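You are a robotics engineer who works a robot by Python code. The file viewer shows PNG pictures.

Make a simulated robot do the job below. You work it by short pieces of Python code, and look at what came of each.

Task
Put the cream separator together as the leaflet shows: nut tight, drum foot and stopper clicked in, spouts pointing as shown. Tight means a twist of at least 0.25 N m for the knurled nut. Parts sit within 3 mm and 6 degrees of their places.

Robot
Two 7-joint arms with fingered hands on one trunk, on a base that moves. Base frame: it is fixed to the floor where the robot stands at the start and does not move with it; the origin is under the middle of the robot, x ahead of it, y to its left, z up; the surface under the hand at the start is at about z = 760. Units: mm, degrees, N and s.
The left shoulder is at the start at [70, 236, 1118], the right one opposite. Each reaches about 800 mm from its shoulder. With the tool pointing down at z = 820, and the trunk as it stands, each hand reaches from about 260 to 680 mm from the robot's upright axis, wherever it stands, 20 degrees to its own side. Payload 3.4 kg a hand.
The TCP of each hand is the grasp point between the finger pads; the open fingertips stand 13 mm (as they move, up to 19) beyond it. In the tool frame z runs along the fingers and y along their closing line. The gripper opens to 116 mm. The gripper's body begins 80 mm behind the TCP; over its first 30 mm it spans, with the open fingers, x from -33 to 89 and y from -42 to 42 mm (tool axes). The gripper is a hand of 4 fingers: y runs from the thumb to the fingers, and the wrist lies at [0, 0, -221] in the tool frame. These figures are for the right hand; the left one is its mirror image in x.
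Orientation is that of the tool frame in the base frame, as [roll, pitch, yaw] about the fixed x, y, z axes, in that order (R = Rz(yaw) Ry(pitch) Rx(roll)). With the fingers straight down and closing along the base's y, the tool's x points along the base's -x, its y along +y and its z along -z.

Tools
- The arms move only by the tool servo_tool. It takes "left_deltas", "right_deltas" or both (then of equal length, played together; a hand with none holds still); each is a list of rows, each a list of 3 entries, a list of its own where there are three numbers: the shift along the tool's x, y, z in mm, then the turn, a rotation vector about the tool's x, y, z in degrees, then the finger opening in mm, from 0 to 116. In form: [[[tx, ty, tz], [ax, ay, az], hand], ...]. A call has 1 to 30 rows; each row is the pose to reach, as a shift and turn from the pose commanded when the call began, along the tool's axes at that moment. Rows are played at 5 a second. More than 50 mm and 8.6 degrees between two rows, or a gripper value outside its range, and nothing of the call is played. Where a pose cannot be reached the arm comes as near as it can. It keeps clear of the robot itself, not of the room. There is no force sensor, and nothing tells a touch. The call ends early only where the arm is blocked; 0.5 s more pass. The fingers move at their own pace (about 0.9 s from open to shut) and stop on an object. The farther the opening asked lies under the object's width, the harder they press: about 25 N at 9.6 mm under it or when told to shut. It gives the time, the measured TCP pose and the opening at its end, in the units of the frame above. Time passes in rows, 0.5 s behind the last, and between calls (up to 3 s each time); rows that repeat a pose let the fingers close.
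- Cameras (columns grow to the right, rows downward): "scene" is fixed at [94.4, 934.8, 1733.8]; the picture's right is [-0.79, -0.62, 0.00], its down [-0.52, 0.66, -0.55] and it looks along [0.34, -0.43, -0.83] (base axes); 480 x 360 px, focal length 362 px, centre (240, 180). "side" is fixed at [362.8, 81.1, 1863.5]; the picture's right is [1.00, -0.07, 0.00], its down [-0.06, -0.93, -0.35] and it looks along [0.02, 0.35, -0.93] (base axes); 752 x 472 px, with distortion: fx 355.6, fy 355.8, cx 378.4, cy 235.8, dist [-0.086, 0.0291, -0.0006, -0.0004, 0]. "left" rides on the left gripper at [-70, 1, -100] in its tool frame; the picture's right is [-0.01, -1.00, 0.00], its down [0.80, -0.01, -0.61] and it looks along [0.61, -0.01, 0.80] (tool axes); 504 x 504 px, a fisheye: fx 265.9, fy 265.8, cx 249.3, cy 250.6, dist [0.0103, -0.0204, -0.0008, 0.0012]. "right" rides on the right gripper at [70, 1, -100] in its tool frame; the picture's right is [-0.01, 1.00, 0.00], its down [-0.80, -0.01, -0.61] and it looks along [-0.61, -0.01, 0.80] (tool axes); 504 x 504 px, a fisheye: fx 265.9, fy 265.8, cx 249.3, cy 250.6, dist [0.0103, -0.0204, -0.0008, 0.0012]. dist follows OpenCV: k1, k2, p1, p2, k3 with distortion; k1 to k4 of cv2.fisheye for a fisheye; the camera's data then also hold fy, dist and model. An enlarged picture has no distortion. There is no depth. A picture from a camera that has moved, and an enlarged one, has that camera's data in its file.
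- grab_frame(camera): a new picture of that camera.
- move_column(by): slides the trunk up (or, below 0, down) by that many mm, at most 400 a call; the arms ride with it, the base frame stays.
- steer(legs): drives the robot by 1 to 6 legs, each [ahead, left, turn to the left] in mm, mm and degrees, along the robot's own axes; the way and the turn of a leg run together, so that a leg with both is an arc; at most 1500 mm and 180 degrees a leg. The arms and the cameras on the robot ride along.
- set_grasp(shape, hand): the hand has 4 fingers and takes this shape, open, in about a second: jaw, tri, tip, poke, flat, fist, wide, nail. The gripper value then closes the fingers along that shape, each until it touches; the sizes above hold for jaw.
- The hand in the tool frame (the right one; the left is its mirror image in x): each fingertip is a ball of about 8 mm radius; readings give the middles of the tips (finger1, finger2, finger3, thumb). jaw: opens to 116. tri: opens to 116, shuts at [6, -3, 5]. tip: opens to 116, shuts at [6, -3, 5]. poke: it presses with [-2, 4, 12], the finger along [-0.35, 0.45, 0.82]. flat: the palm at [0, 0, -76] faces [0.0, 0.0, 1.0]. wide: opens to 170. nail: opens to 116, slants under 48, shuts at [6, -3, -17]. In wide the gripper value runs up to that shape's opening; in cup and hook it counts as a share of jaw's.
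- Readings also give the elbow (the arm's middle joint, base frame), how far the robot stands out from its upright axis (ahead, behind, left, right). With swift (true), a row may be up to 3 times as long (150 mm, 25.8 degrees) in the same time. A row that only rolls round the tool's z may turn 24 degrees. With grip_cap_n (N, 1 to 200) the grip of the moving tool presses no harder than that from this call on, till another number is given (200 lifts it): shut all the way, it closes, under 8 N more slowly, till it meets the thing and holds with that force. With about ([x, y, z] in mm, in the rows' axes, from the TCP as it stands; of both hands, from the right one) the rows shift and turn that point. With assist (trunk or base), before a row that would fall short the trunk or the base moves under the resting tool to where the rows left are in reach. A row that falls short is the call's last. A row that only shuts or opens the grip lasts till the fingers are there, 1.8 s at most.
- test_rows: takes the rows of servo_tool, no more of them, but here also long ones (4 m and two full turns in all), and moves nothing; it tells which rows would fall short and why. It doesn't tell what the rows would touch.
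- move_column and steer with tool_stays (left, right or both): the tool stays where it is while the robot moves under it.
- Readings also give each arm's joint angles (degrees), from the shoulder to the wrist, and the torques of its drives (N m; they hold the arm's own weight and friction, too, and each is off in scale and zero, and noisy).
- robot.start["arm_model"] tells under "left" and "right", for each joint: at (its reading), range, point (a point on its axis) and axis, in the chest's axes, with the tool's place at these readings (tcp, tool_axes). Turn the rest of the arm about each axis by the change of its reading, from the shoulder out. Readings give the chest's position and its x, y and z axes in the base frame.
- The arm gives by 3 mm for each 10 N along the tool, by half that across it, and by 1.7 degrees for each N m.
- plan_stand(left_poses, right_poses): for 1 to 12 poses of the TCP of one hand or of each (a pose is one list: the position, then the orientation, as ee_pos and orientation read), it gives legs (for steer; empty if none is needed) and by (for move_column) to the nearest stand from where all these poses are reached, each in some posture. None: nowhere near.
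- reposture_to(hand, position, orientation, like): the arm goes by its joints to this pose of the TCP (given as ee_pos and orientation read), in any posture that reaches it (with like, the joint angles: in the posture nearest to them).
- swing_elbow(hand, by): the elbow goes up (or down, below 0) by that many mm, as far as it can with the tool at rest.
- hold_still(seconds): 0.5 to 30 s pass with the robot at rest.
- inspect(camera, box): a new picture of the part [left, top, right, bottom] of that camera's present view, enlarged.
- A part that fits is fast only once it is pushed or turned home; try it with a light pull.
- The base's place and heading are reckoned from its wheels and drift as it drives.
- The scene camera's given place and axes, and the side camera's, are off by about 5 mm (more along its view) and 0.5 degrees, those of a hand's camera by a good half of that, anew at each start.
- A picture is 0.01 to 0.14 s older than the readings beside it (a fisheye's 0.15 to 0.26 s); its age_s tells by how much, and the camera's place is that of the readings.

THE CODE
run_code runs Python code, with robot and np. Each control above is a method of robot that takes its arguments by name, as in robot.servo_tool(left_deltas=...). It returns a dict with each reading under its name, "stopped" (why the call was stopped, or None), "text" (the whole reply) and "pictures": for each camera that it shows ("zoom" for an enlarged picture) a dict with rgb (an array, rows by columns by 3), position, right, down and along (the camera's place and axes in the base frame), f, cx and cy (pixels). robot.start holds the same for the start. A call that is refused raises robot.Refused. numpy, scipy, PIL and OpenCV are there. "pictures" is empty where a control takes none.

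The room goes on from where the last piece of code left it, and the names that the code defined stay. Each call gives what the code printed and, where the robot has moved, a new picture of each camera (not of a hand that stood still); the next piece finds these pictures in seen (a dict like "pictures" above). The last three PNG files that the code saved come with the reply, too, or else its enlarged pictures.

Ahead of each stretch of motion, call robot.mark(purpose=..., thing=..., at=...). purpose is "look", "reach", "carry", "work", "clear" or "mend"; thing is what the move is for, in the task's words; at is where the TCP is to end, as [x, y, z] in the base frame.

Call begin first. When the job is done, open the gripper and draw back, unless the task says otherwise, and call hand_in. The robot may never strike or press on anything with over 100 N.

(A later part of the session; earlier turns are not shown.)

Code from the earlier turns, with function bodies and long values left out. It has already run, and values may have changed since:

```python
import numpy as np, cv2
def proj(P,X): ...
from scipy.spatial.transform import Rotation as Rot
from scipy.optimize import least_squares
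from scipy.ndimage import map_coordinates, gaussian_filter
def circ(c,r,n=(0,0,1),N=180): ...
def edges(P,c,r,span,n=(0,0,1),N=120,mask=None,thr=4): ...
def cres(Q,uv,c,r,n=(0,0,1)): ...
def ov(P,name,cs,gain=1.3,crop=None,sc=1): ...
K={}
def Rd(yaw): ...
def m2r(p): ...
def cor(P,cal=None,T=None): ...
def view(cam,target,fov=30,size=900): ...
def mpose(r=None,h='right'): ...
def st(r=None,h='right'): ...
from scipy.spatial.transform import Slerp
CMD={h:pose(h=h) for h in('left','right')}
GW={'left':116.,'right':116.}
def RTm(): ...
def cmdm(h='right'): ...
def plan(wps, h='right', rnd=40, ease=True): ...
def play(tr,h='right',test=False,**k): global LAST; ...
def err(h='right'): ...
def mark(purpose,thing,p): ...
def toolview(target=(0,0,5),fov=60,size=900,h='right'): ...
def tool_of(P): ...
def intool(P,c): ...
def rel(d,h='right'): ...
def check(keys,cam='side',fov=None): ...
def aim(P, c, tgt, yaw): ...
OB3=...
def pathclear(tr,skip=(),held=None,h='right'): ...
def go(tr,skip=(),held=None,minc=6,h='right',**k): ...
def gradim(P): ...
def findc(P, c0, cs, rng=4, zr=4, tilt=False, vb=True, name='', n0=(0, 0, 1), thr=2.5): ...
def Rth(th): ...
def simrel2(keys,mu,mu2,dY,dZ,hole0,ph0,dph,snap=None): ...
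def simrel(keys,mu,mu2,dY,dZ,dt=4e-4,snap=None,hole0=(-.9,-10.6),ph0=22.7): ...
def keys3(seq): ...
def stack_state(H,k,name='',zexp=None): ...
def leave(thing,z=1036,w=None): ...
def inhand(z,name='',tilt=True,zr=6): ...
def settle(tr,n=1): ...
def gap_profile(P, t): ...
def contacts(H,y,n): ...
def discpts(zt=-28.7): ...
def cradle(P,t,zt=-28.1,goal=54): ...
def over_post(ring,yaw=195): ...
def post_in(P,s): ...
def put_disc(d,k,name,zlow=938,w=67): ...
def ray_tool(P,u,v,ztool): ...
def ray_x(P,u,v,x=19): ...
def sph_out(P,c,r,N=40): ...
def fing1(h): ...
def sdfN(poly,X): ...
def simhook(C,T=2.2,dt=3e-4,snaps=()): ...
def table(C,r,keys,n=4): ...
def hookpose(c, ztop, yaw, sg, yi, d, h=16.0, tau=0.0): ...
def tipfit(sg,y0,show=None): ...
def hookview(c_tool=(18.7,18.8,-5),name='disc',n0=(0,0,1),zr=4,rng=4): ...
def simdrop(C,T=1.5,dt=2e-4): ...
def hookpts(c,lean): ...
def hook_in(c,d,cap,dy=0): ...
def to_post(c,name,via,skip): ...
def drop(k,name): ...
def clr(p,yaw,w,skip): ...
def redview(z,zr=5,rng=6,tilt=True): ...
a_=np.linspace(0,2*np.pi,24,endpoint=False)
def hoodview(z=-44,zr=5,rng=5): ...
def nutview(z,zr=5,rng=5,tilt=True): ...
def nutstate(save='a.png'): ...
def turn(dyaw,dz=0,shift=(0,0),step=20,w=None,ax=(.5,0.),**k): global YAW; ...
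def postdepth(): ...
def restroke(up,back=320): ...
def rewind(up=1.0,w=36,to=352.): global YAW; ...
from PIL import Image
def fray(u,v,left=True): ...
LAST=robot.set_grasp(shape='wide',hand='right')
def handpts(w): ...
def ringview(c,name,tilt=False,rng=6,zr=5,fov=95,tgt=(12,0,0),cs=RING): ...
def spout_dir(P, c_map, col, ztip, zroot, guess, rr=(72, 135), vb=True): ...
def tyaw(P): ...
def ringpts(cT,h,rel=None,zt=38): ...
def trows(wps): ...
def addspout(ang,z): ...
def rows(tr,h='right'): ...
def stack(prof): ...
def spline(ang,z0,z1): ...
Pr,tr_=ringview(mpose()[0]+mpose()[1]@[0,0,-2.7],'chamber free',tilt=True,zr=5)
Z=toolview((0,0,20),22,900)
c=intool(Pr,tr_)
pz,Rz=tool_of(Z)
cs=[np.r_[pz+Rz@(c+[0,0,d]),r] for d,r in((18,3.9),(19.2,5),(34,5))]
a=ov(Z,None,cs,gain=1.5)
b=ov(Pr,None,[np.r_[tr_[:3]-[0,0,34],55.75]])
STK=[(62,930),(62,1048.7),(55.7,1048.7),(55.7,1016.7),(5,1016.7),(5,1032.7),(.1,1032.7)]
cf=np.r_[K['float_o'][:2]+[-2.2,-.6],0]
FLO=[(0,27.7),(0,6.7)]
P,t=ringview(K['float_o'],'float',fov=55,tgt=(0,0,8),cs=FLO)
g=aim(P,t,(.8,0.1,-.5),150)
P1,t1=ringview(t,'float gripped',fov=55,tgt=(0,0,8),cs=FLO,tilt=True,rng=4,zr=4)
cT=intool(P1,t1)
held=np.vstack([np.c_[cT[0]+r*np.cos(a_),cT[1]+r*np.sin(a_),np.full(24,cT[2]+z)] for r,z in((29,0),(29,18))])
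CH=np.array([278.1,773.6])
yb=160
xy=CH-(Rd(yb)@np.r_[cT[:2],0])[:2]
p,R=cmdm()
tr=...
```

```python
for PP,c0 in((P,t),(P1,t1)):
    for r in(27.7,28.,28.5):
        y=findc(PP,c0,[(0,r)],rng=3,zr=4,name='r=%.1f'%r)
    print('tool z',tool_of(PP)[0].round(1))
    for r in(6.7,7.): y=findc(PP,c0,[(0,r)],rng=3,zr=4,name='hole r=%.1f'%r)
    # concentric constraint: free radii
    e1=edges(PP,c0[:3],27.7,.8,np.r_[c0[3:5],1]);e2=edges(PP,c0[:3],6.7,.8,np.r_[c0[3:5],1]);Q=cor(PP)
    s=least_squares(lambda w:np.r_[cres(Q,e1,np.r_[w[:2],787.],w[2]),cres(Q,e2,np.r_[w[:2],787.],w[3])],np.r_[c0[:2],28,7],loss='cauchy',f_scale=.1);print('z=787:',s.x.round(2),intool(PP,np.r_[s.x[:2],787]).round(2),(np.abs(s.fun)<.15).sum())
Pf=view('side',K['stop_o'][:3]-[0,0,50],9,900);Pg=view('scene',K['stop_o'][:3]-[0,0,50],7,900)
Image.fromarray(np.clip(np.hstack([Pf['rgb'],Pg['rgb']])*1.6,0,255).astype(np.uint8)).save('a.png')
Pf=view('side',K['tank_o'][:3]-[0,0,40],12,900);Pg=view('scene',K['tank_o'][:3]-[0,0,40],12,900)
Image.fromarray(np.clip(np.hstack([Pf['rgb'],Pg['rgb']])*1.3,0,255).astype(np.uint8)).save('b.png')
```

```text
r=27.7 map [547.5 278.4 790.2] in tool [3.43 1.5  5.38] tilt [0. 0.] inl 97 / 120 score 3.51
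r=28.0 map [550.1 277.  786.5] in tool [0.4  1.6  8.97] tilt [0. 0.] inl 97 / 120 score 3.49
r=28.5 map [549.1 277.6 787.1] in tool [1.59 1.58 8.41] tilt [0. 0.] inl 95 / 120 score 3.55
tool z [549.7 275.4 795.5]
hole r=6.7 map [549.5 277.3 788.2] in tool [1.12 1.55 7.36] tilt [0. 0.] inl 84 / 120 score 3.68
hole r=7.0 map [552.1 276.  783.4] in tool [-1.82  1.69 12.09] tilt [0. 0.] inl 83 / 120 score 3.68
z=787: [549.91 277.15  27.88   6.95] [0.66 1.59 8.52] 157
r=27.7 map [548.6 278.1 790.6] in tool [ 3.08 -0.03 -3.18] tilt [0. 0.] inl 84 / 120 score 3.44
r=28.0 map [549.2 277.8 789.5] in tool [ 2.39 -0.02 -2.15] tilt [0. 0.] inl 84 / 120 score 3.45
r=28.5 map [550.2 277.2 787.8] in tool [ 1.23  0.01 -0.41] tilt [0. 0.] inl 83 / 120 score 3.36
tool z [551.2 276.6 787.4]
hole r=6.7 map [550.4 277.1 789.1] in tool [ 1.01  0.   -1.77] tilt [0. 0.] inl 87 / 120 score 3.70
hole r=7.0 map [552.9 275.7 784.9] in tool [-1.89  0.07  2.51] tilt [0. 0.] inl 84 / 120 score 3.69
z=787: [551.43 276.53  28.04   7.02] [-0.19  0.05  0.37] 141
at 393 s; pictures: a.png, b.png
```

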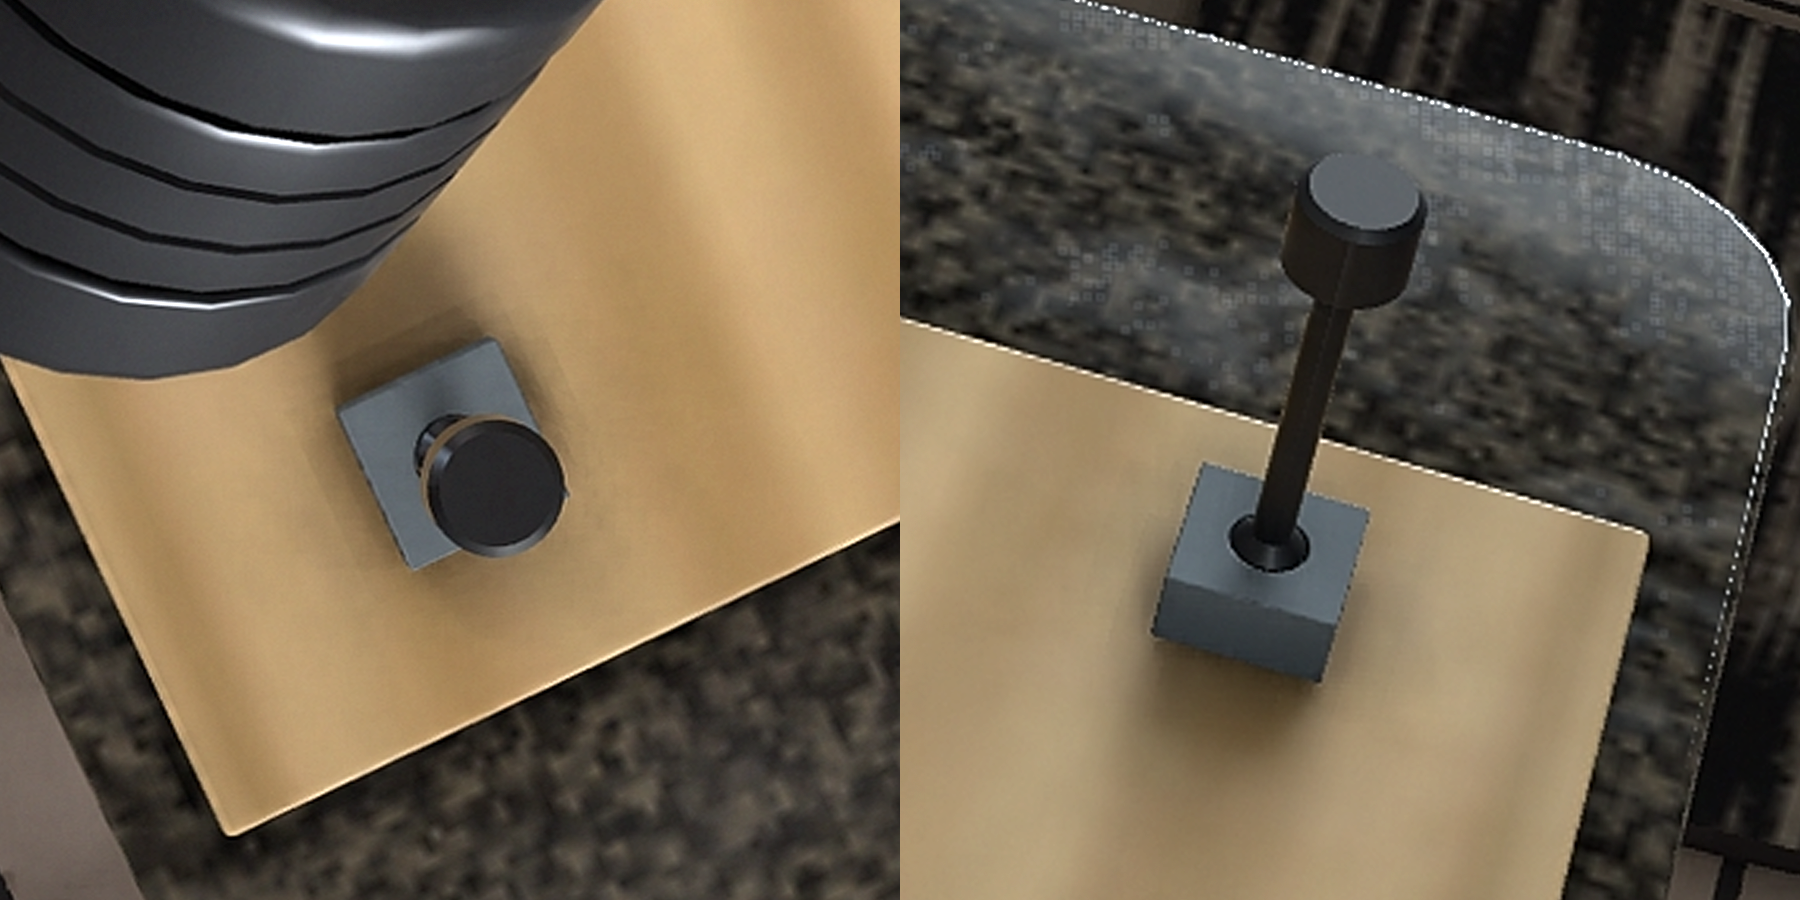

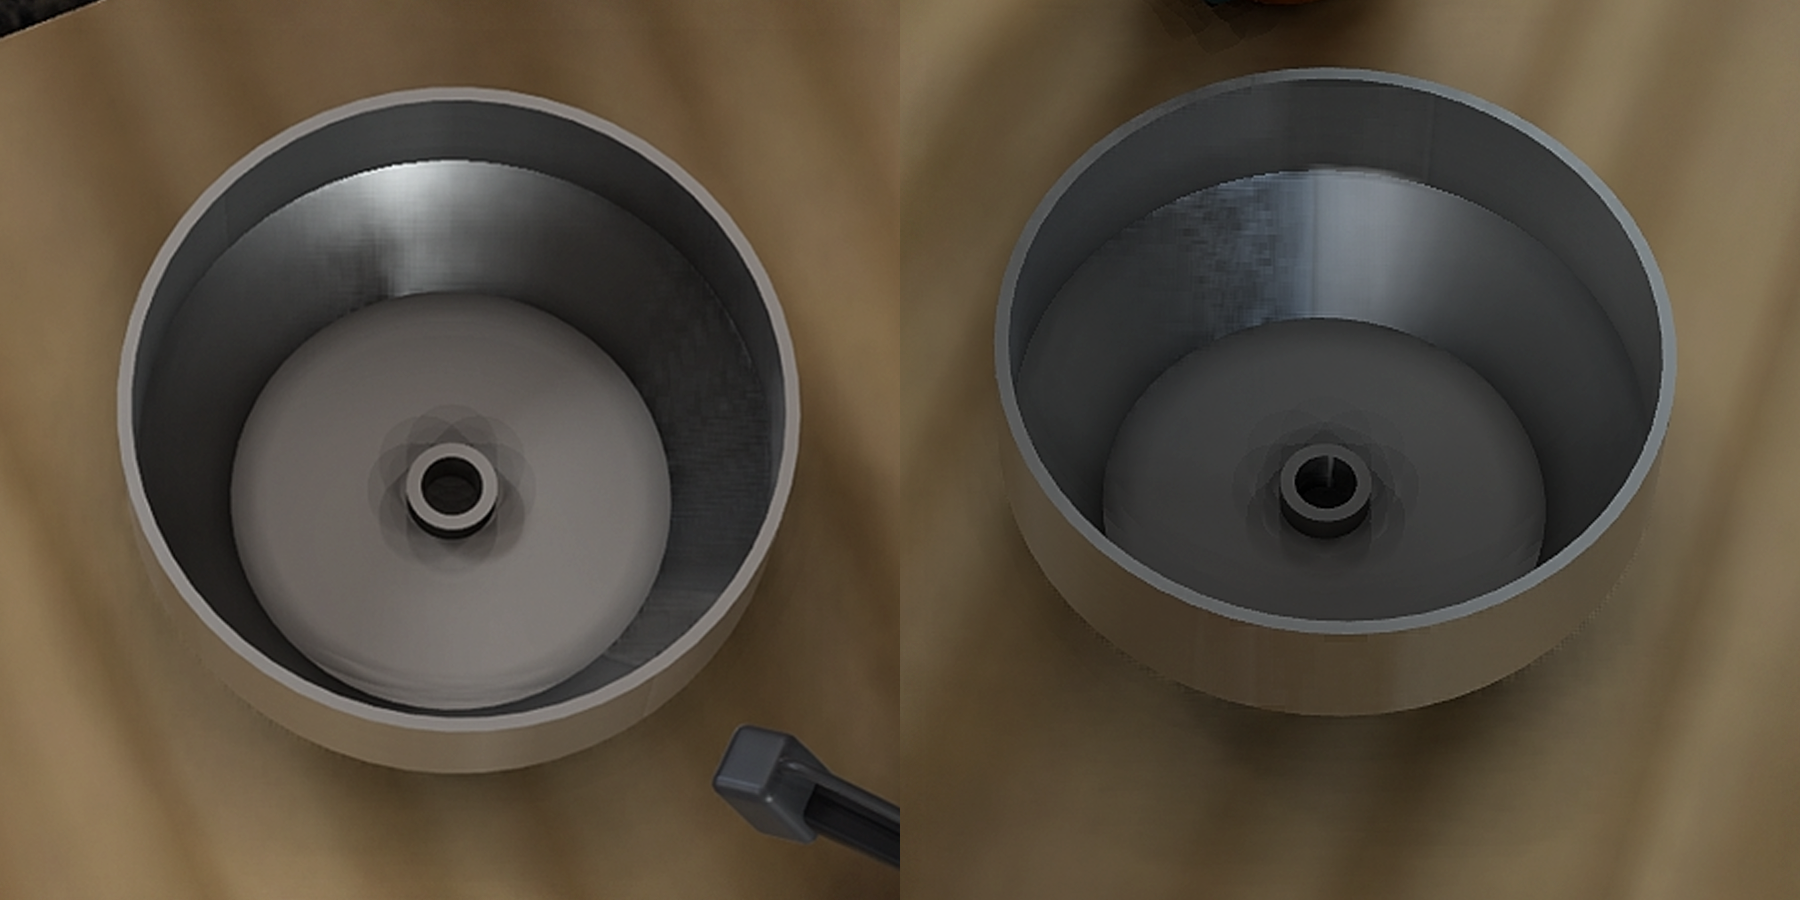

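```python
cT=np.array([.3,0,-.5]);xy=CH-(Rd(yb)@np.r_[cT[:2],0])[:2];p,R=cmdm()
tr=settle(plan([(p+[0,0,70],None,None,30),((420,560,1065),158,None),(np.r_[xy+[35,-50],1086],yb,None),(np.r_[xy,1086],yb,None,25),(np.r_[xy,1056],yb,None,12)],rnd=[40,80,25,8]),2)
mark('carry','orange float',np.r_[xy,1039]);go(tr,held=held)
Pr,tc=ringview(np.r_[CH,1048.7],'chamber',rng=4,zr=4);csr=list(findc.cs)
Pz=toolview((0,0,8),55,900);y=findc(Pz,tool_of(Pz)[0]+tool_of(Pz)[1]@cT,[(0,6.8)],rng=2,zr=1,name='float hole')
print('chamber in tool',intool(Pr,tc).round(2),'float',intool(Pz,y).round(2))
Image.fromarray(np.hstack([cv2.resize(ov(Pr,None,csr),(900,900),interpolation=cv2.INTER_AREA),ov(Pz,None,findc.cs)])).save('a.png')
```

```text
clearance {'stand': (12.5, 21)}
t 399.1 stop None map [ 279.1  773.8 1056.8] rpy [179.9  -0.3 159.8] w 40.5 [[19.7, 27.1, 3.2], [-18.7, 26.2, 4.0], [-19.2, -28.1, 5.8], [19.3, -28.1, 4.4]] q [92.4, 4.4, -81.2, 62.5, 88.0, -98.7, 37.2] chest [-60.7, 371.3, 1216.8]
   meas-cmd [0.76 0.3  0.83] [ 0.15  0.23 -0.17] rows 24
chamber map [ 278.8  771.5 1048.2] in tool [-0.53 -0.84  6.49] tilt [0. 0.] inl 156 / 240 score 3.42
float hole map [ 278.3  772.3 1055. ] in tool [ 0.24 -0.28 -0.29] tilt [0. 0.] inl 74 / 120 score 3.27
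chamber in tool [-0.53 -0.84  6.49] float [ 0.24 -0.28 -0.29]
at 399 s; pictures: scene, right, side, a.png
```

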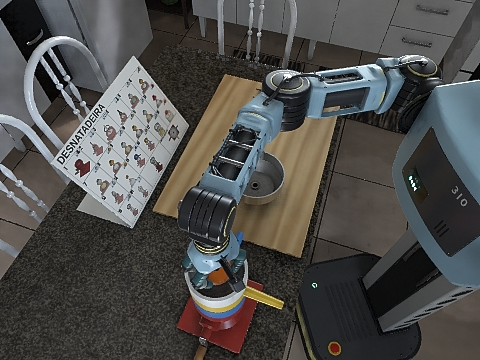

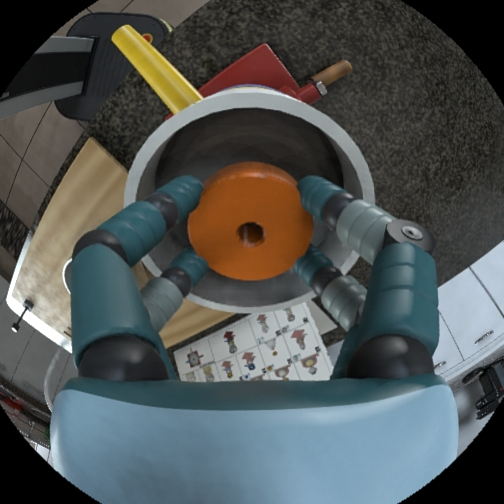

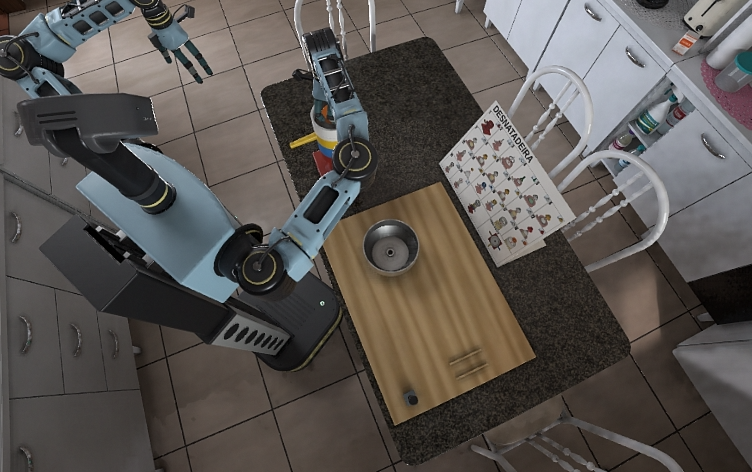

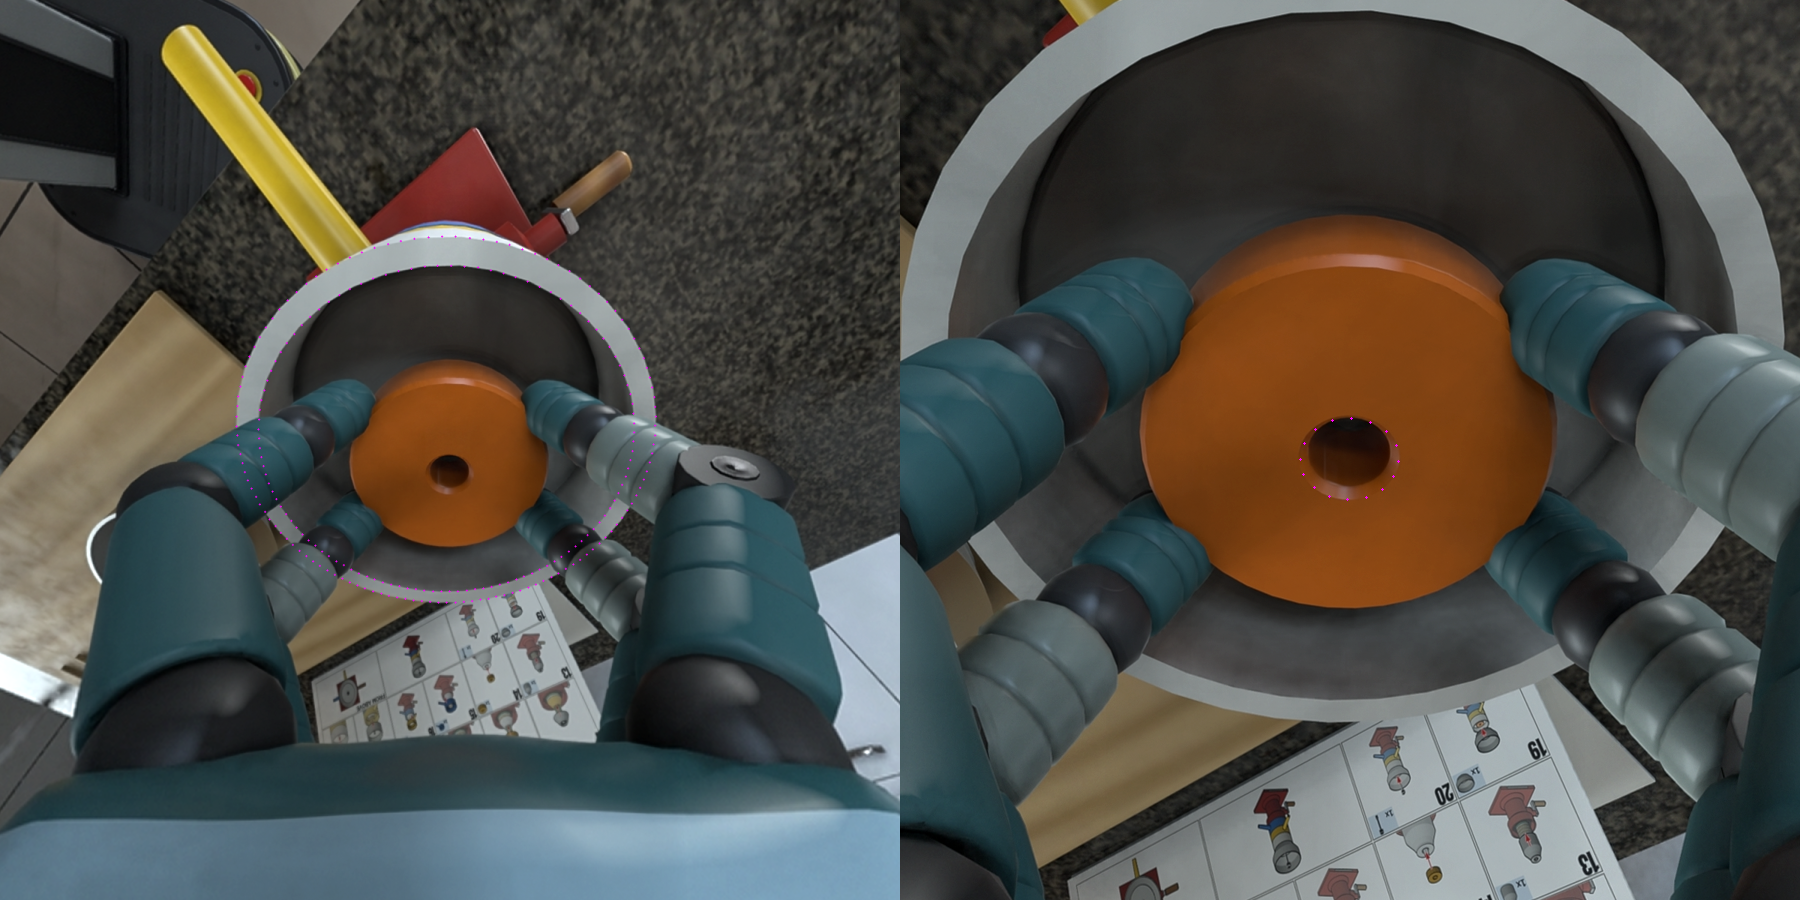

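```python
p,R=cmdm();g=rel((-.7,-.55,16.3));mark('carry','orange float',g)
play(settle(plan([(rel((-.7,-.55,3)),None,None,3),(g,None,None,4.5)],rnd=1,ease=False),1))
Pr,tc=ringview(np.r_[CH,1048.7],'chamber',rng=4,zr=4)
Pz=toolview((0,0,8),55,900);y=findc(Pz,tool_of(Pz)[0]+tool_of(Pz)[1]@cT,[(0,6.8)],rng=2,zr=2,name='float hole')
Image.fromarray(ov(Pz,None,findc.cs)).save('a.png')
```

```text
t 400.5 stop None map [ 279.3  772.4 1039.2] rpy [179.9  -0.2 159.8] w 40.5 [[19.7, 27.1, 3.2], [-18.7, 26.2, 4.0], [-19.2, -28.1, 5.8], [19.3, -28.1, 4.4]] q [91.8, 5.2, -83.4, 63.6, 88.7, -96.4, 37.7] chest [-61.1, 371.1, 1215.8]
   meas-cmd [ 0.48 -0.36 -0.47] [ 0.11  0.13 -0.17] rows 5
chamber map [ 277.8  771.6 1047.1] in tool [ 1.38 -0.06 -9.06] tilt [0. 0.] inl 147 / 240 score 3.31
float hole map [ 278.8  771.1 1038.2] in tool [ 0.18 -0.22 -0.14] tilt [0. 0.] inl 77 / 120 score 3.25
at 400 s; pictures: scene, right, side, a.png
```

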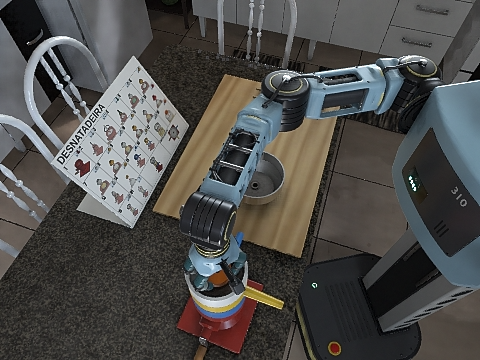

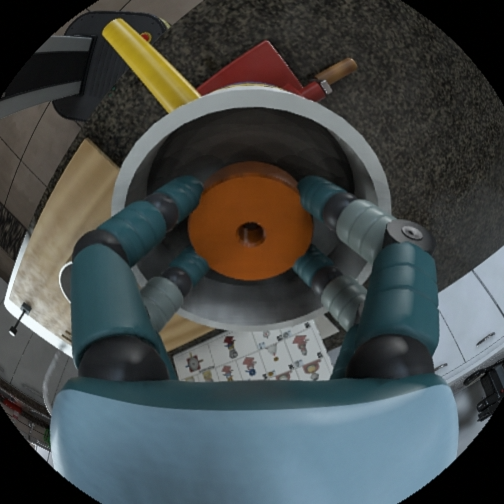

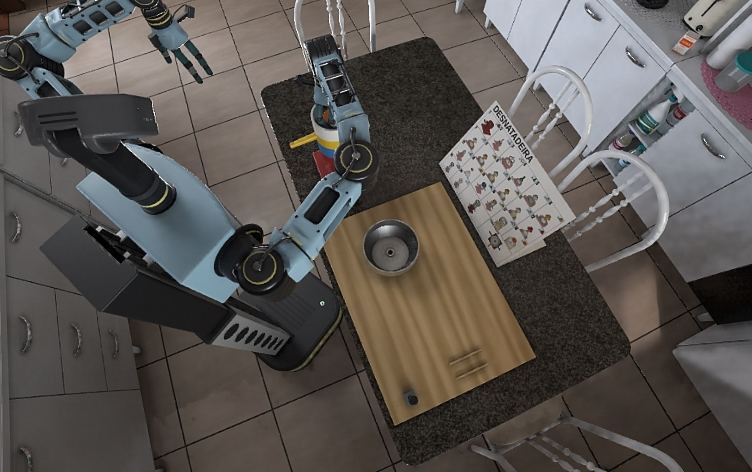

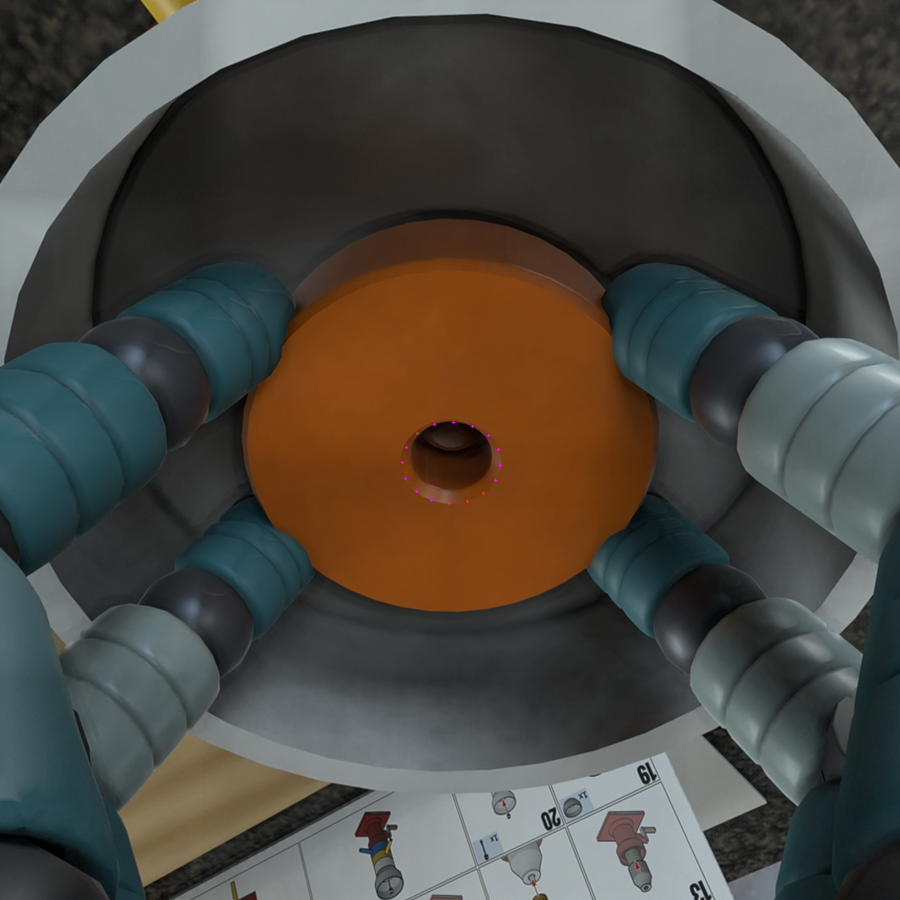

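```python
p,R=cmdm();mark('clear','orange float',p+[0,0,30])
play([(p,R,50),(p,R,51),(p+[0,0,6],R,52),(p+[0,0,18],R,52),(p+[0,0,28],R,52),(p+[0,0,30],R,52)])
Pr,tc=ringview(np.r_[CH,1048.7],'chamber',rng=4,zr=4,fov=80,tgt=(10,0,25));csr=list(findc.cs)
y=findc(Pr,tc[:3]-[0,0,14],[(0,28.),(0,6.8)],rng=3,zr=4,name='float',tilt=True);print((y[:3]-tc[:3]).round(2))
ov(Pr,'a.png',csr+findc.cs)
```

```text
t 402.7 stop None map [ 280.2  772.8 1069.8] rpy [179.9  -0.3 159.8] w 51.0 [[17.9, 34.7, 5.3], [-17.7, 34.0, 4.2], [-18.9, -34.2, 5.4], [18.5, -34.1, 5.4]] q [94.3, 4.5, -81.4, 62.0, 89.7, -99.5, 37.1] chest [-61.2, 371.2, 1215.8]
   meas-cmd [1.38 0.06 0.13] [ 0.15  0.23 -0.17] rows 6
chamber map [ 278.2  772.1 1050.4] in tool [ 0.77  0.5  17.85] tilt [0. 0.] inl 156 / 240 score 3.29
float map [ 277.8  771.5 1037.6] in tool [ 0.86 -0.22 30.61] tilt [1.9 0.1] inl 153 / 240 score 3.72
[ -0.38  -0.61 -12.76]
at 403 s; pictures: scene, right, side, a.png
```

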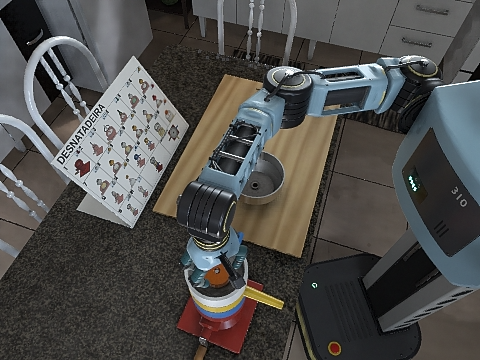

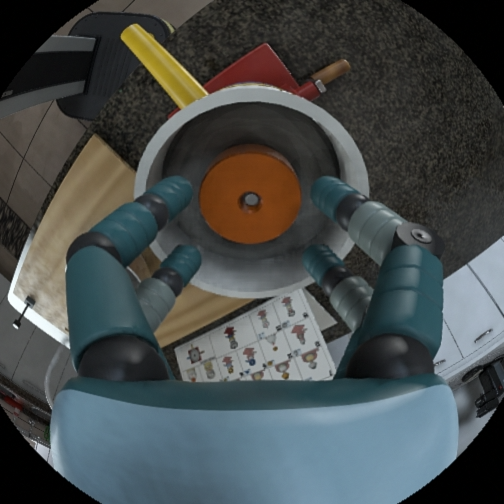

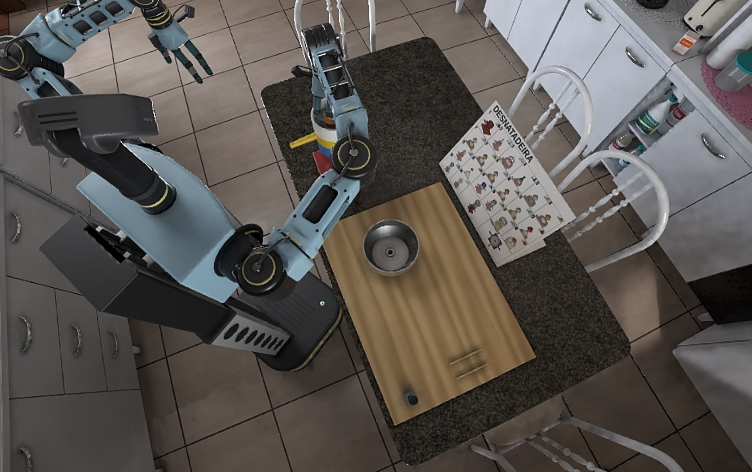

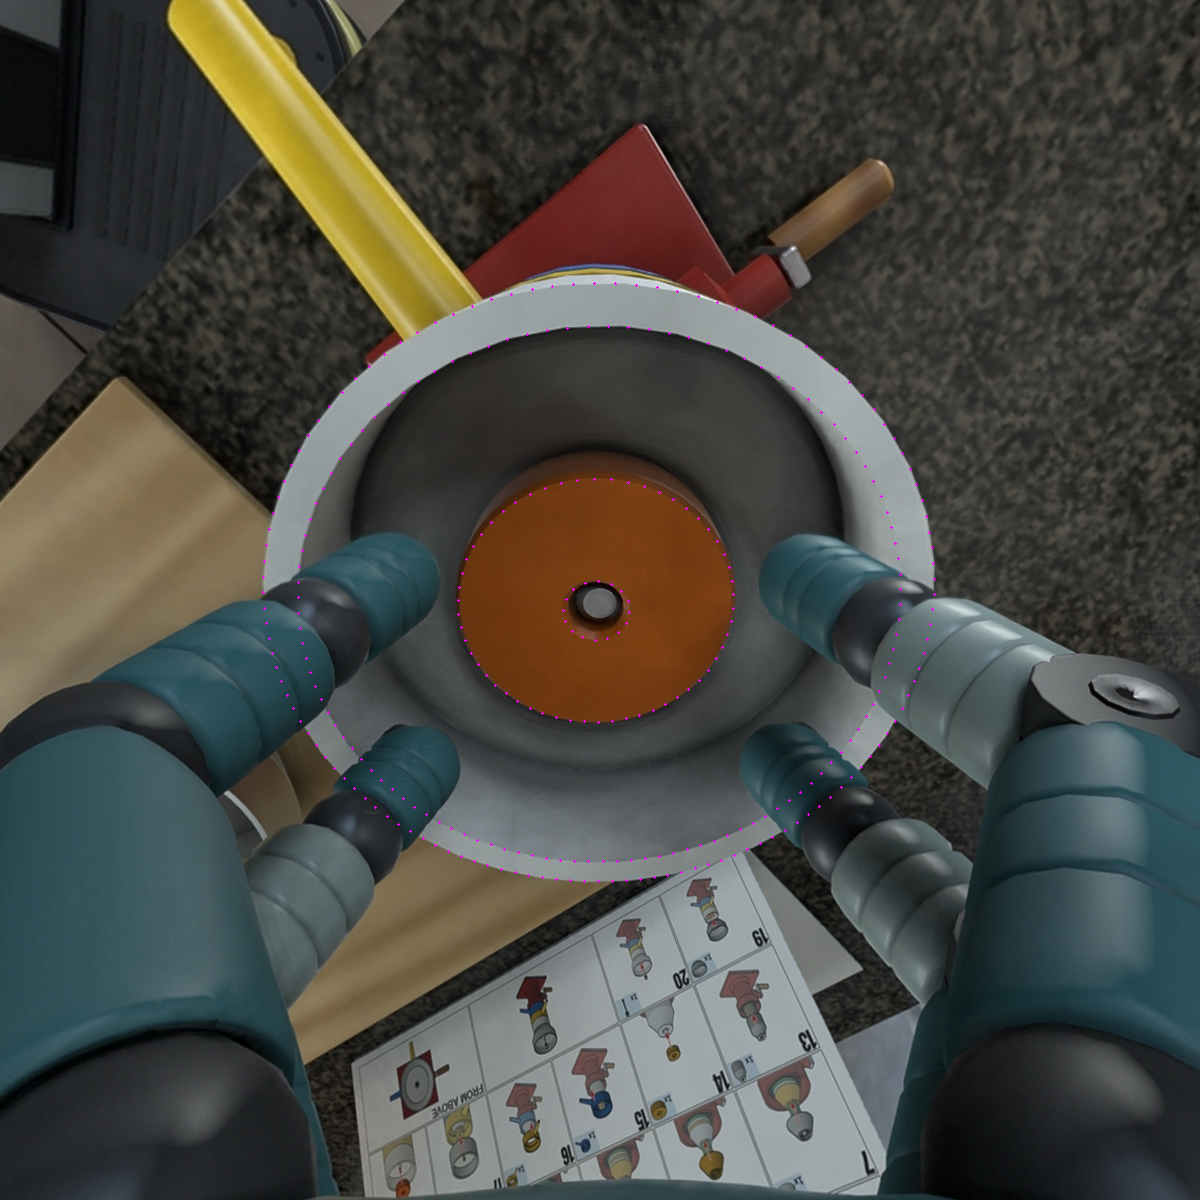

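```python
def resamp(tr,n,h):
    p0,R0=cmdm(h);Ps=np.array([p0]+[a[0] for a in tr]);Gs=[GW[h]]+[a[2] for a in tr];s=np.arange(len(Ps));sl=Slerp(s,Rot.from_matrix(np.array([R0]+[a[1] for a in tr])))
    return [(np.array([np.interp(x,s,Ps[:,k]) for k in range(3)]),sl(x).as_matrix(),float(np.interp(x,s,Gs))) for x in np.arange(1,n+1)/n*s[-1]]
def test2(tR,tL):
    t=robot.test_rows(right_deltas=rows(tR,'right'),left_deltas=rows(tL,'left'))['text'];print(t);return t
def play2(tR,tL,**k):
    global LAST
    assert len(tR)==len(tL)<=30
    r=robot.servo_tool(right_deltas=rows(tR,'right'),left_deltas=rows(tL,'left'),**k);LAST=r
    for h,tr in(('right',tR),('left',tL)):
        p,R,g=tr[-1];CMD[h]=(m2r(p),RTm().T@R);GW[h]=g;st(h=h);print('   meas-cmd',err(h)[0].round(2),err(h)[1].round(2))
    if r['stopped'] or 'out of reach' in r['text'] or 'short' in r['text']: print('NOTE',r['stopped'],r['text'])
    return r
def two(c,phi,g,half=81.):
    u=np.array([np.cos(np.radians(phi)),np.sin(np.radians(phi)),0]);c=np.array(c,float)
    return (c-half*u,Rd(phi+90),g),(c+half*u,Rd(phi+90),g)
ct=np.r_[K['tank_o'][:2]+[-2.2,-.6],0]
pR,pL=cmdm()[0],cmdm('left')[0];print(pL)
for phi in(135,150,165):
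    seq=[two(ct+[0,0,900],phi,24),two(ct+[0,0,846],phi,24),two(ct+[-10,30,950],phi,0),two(np.r_[CH+[50,-130],1140],150,0),two(np.r_[CH,1140],150,0),two(np.r_[CH,1118],150,0)]
    tR=[(np.array([450,560,1080.]),Rd(200),30)]+[s[0] for s in seq];tL=[(np.array([50,700,1120.]),Rd(230),60)]+[s[1] for s in seq]
    print(phi);test2(tR,tL)
Image.fromarray(np.zeros((8,8,3),np.uint8)).save('a.png')
```

```text
[-110.90852528  904.74562099 1139.48247725]
135
left hand would fall short: row 2, 3, 4, 5, 6, 7 (row 2: joint 2, 7 at its end (1 is at the shoulder); short by 360.0 mm and 4.0 degrees; another posture of the arm reaches the last pose; with assist the robot looks for a place from which the rows are in reach)
left fingertips at the last pose, as now bent (base frame): [[153.0, 868.0, 1115.0], [134.0, 835.0, 1115.0], [249.0, 771.0, 1115.0], [268.0, 804.0, 1115.0]]
right fingertips at the last pose, as now bent (base frame): [[304.0, 741.0, 1113.0], [322.0, 774.0, 1114.0], [382.0, 741.0, 1113.0], [363.0, 708.0, 1113.0]]
150
left hand would fall short: row 2, 3, 4, 5, 6, 7 (row 2: joint 2, 7 at its end (1 is at the shoulder); short by 366.0 mm and 9.0 degrees; another posture of the arm reaches the last pose; with assist the robot looks for a place from which the rows are in reach)
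left fingertips at the last pose, as now bent (base frame): [[153.0, 868.0, 1115.0], [134.0, 835.0, 1115.0], [249.0, 771.0, 1115.0], [268.0, 804.0, 1115.0]]
right fingertips at the last pose, as now bent (base frame): [[304.0, 741.0, 1113.0], [322.0, 774.0, 1114.0], [382.0, 741.0, 1113.0], [363.0, 708.0, 1113.0]]
165
left hand would fall short: row 2, 3, 4, 5, 6, 7 (row 2: joint 2, 7 at its end (1 is at the shoulder); short by 378.0 mm and 21.0 degrees; another posture of the arm reaches the last pose; with assist the robot looks for a place from which the rows are in reach)
left fingertips at the last pose, as now bent (base frame): [[153.0, 868.0, 1115.0], [134.0, 835.0, 1115.0], [249.0, 771.0, 1115.0], [268.0, 804.0, 1115.0]]
right fingertips at the last pose, as now bent (base frame): [[304.0, 741.0, 1113.0], [322.0, 774.0, 1114.0], [382.0, 741.0, 1113.0], [363.0, 708.0, 1113.0]]
at 403 s; pictures: scene, side, a.png
```

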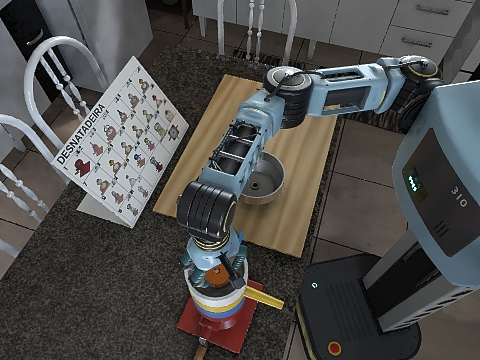

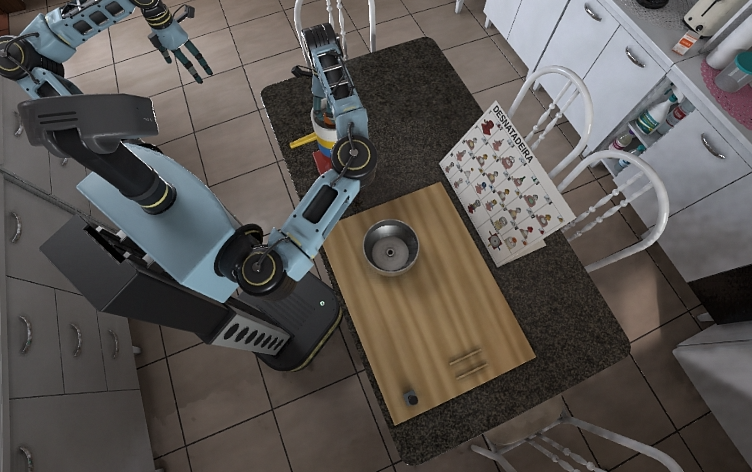

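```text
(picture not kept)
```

```python
def Rt(al,th):
    u=np.array([np.cos(np.radians(al)),np.sin(np.radians(al)),0]);return Rot.from_rotvec(np.cross([0,0,1],u)*np.radians(th)).as_matrix()@Rd(al-90)
def rimpose(c,al,th,depth=16.):
    u=np.array([np.cos(np.radians(al)),np.sin(np.radians(al)),0]);R=Rt(al,th);return np.array(c,float)+81*u-[0,0,depth]-R@[0,0,5],R
for th in(15,32):
    seq=[(np.array([400,600,1085.]),Rt(280,5),30)]
    for c,al,t_ in((ct+[0,0,920],300,15),(ct+[0,0,855.5],300,15),(ct+[0,0,900],300,th),(np.r_[CH+[90,-200],1140],295,th),(np.r_[CH,1150],290,th),(np.r_[CH,1128],290,th)):
        seq.append(rimpose(c,al,t_)+(20,))
    print(robot.test_rows(right_deltas=rows(seq))['text'].split('right fingertips')[0])
check(['tank_o'],'side')
g,Rg=rimpose(ct+[0,0,855.5],300,15);p,R=cmdm()
tr=settle(plan([(p+[0,0,14],None,50,14),((380,640,1085),Rt(272,5),36),(g+[-12,25,75],Rg,27),(g+[0,0,35],Rg,26,30),(g,Rg,26,16)],rnd=[14,80,25,15]),2)
print(len(tr),pathclear(tr));play(tr,test=True)
Image.fromarray(np.zeros((8,8,3),np.uint8)).save('a.png')
```

```text
every row is in reach

every row is in reach

tank_o side shift [0.   0.15] good 71 /72
19 {'stand': (15.3, 0), 'tank': (9.1, 15)}
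19 rows: every row is in reach
right fingertips at the last pose, as now bent (base frame): [[427.0, 389.0, 848.0], [460.0, 408.0, 848.0], [493.0, 352.0, 830.0], [460.0, 333.0, 830.0]]
at 403 s; pictures: scene, side, a.png
```

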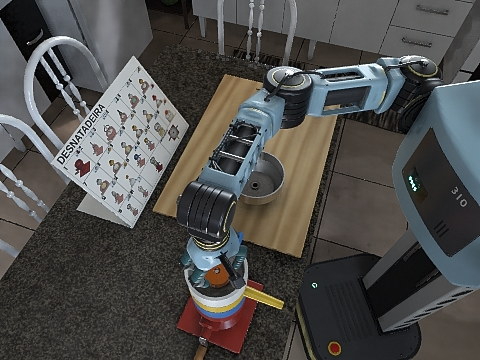

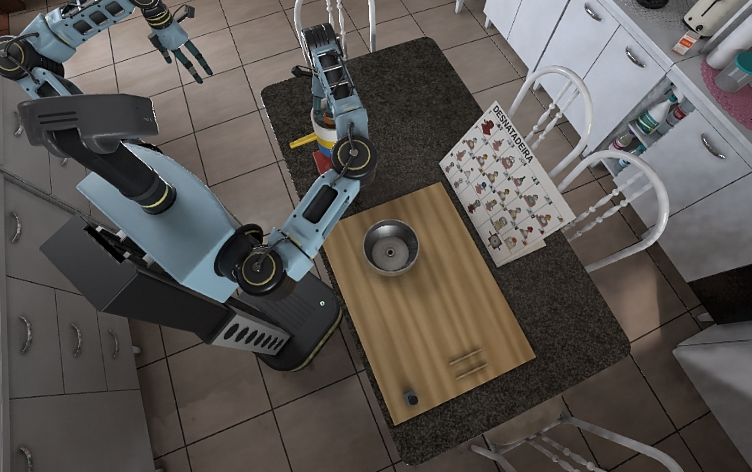

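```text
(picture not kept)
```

```python
mark('reach','tank',g);go(tr)
TANK=[(0,84.8),(0,81.2),(-66.9,12.),(-66.9,8.)]
def tankview(c,tilt=True,rng=6,zr=5,n0=(0,0,1),name='tank'):
    p,R=mpose();P=toolview(R.T@(np.array(c[:3])-p)+[10,0,0],100,1300);t=findc(P,c,TANK,rng=rng,zr=zr,tilt=tilt,n0=n0,name=name);return P,t
P,t=tankview(K['tank_o'],tilt=False);ov(P,'a.png',findc.cs)
pt,Rt_=tool_of(P);mid=pt+Rt_@[0.7,0,5];d=mid-t[:3];print('pinch middle: radius %.1f depth %.1f azimuth %.1f'%(np.hypot(*d[:2]),-d[2],np.degrees(np.arctan2(d[1],d[0]))%360))
```

```text
clearance {'stand': (15.3, 0), 'tank': (9.1, 15)}
t 407.6 stop None map [463.1 359.5 843.9] rpy [ 165.    -0.  -149.9] w 26.7 [[18.7, 20.8, 5.2], [-18.6, 21.2, 4.0], [-19.0, -21.1, 4.8], [18.7, -22.3, 5.3]] q [59.2, 97.5, -91.2, 114.3, 94.9, -50.8, -60.2] chest [-59.3, 369.4, 1213.9]
   meas-cmd [ 0.68 -0.23 -0.48] [0.04 0.03 0.13] rows 19
tank map [422.4 431.5 852.3] in tool [-1.72 82.44 11.17] tilt [0. 0.] inl 342 / 480 score 3.59
pinch middle: radius 81.2 depth 15.6 azimuth 298.3
at 408 s; pictures: scene, right, side, a.png
```

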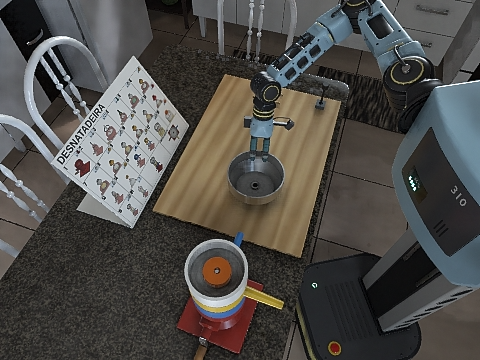

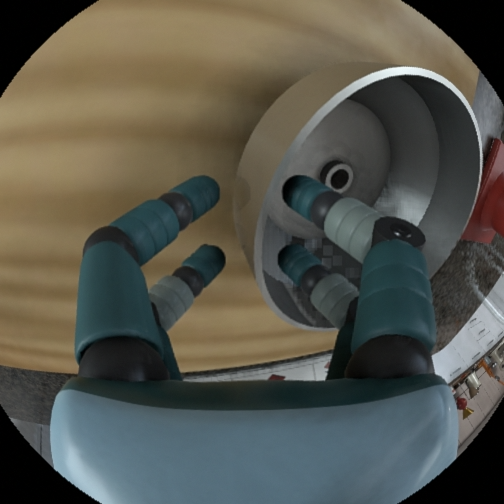

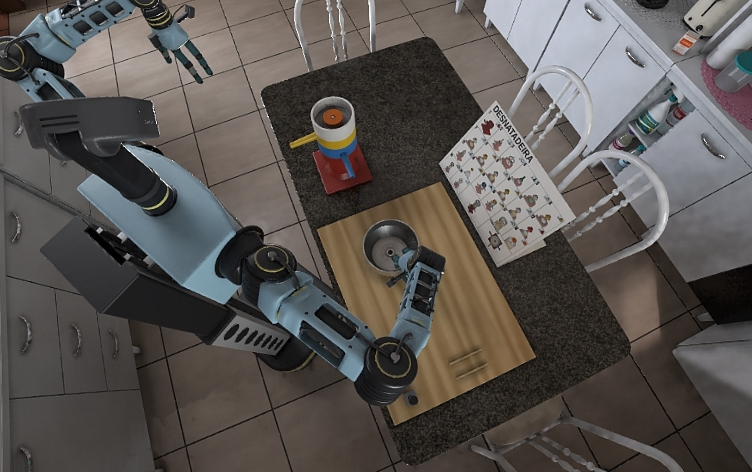

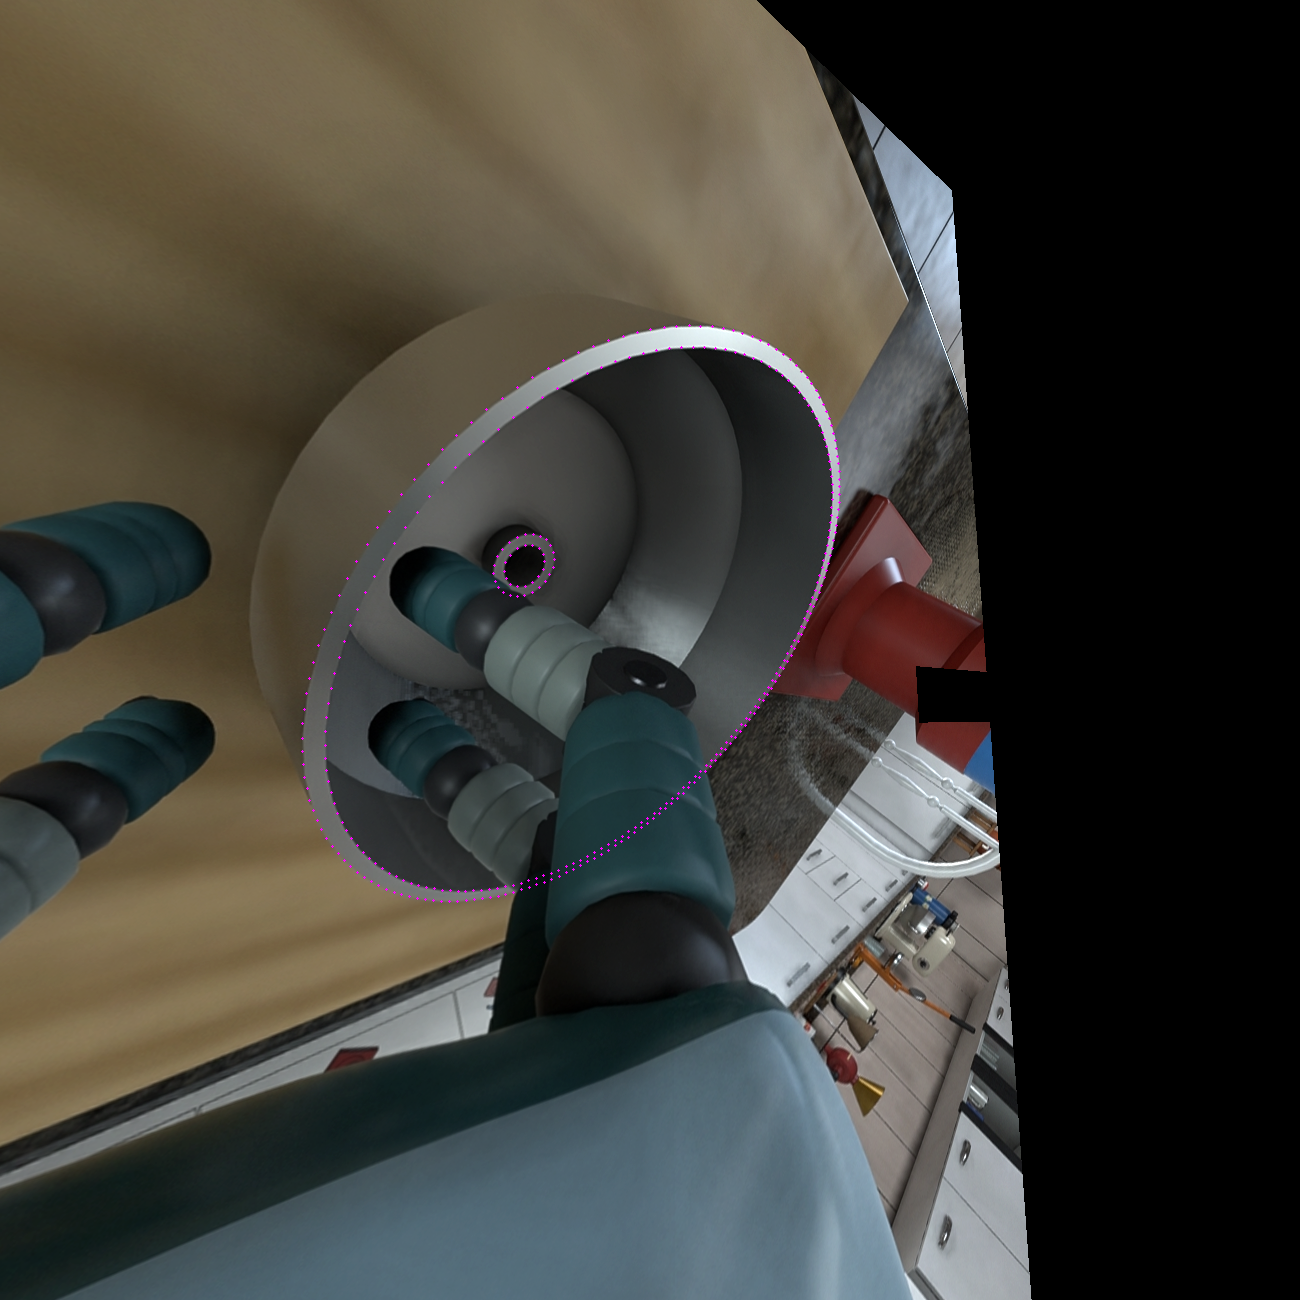

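```python
p,R=cmdm();g=rel((-2.2,0,0));mark('reach','tank',g)
play([(rel((-1.5,0,0)),R,14),(g,R,4),(g,R,0),(g,R,0)],grip_cap_n=200)
P1,t1=tankview(t,name='tank gripped')
mark('carry','tank',g+[0,0,25])
play(settle(plan([(g+[0,0,25],None,None,8)]),2))
def tankfind(c0,n0s):
    p,R=mpose();P=toolview(R.T@(np.array(c0[:3])-p)+[10,0,0],100,1300);best=None;M=gradim(P);Q=cor(P);pt,Rt_=tool_of(P);piv=pt+Rt_@[0,0,5];ax=Rt_[:,0]
    for a in n0s:
        Ra=Rot.from_rotvec(ax*np.radians(a)).as_matrix();n=Ra@[0,0,1.];c=piv+Ra@(np.array(c0[:3])-piv)
        X=np.vstack([circ(n*dz,r,n,N=60) for dz,r in TANK]);gg=np.arange(-3,3.1,1.);C=c+np.array([[i,j,k] for i in gg for j in gg for k in gg])
        uv=proj(Q,(C[:,None]+X[None]).reshape(-1,3));sc=map_coordinates(M,[uv[:,1],uv[:,0]],order=0,mode='constant').reshape(len(C),-1).mean(1)
        if best is None or sc.max()>best[0]:best=(sc.max(),a,C[sc.argmax()],n)
    print('coarse',round(best[0],2),best[1]);t=findc(P,best[2],TANK,rng=1.5,zr=1,tilt=True,n0=best[3],name='tank');return P,t
P2,t2=tankfind(t1[:3]+[0,0,25],np.arange(-20,20.1,1.));ov(P2,'a.png',findc.cs)
Image.fromarray(view('scene',t2[:3]-[0,0,20],16,900)['rgb']).save('b.png')
```

```text
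t 409.6 stop None map [464.2 360.2 843.1] rpy [ 1.649e+02  1.000e-01 -1.501e+02] w 6.4 [[18.9, 5.8, 3.1], [-19.3, 5.5, 3.2], [-18.9, -6.6, 2.2], [18.6, -6.4, 2.4]] q [59.2, 97.1, -91.0, 113.8, 94.7, -51.0, -60.0] chest [-59.0, 369.4, 1213.9]
   meas-cmd [-0.11 -0.64 -1.28] [ 0.17 -0.01 -0.07] rows 4
tank gripped map [421.5 430.2 853.9] in tool [ 1.6  81.52  9.91] tilt [-0.1  0.2] inl 373 / 480 score 3.60
t 411.3 stop None map [466.  360.8 869.7] rpy [ 1.653e+02 -1.000e-01 -1.499e+02] w 6.3 [[19.1, 7.1, 2.3], [-19.0, 7.2, 2.5], [-18.9, -6.6, 2.2], [18.6, -6.4, 2.4]] q [60.6, 99.5, -88.1, 116.3, 96.0, -55.2, -59.5] chest [-58.8, 370.4, 1212.8]
   meas-cmd [ 1.68 -0.04  0.32] [-0.27 -0.03  0.13] rows 7
coarse 3.5 11.0
tank map [421.  430.9 863.5] in tool [ 2.78 79.11 25.63] tilt [-5.8  9.8] inl 340 / 480 score 3.57
at 411 s; pictures: scene, right, side, a.png, b.png
```

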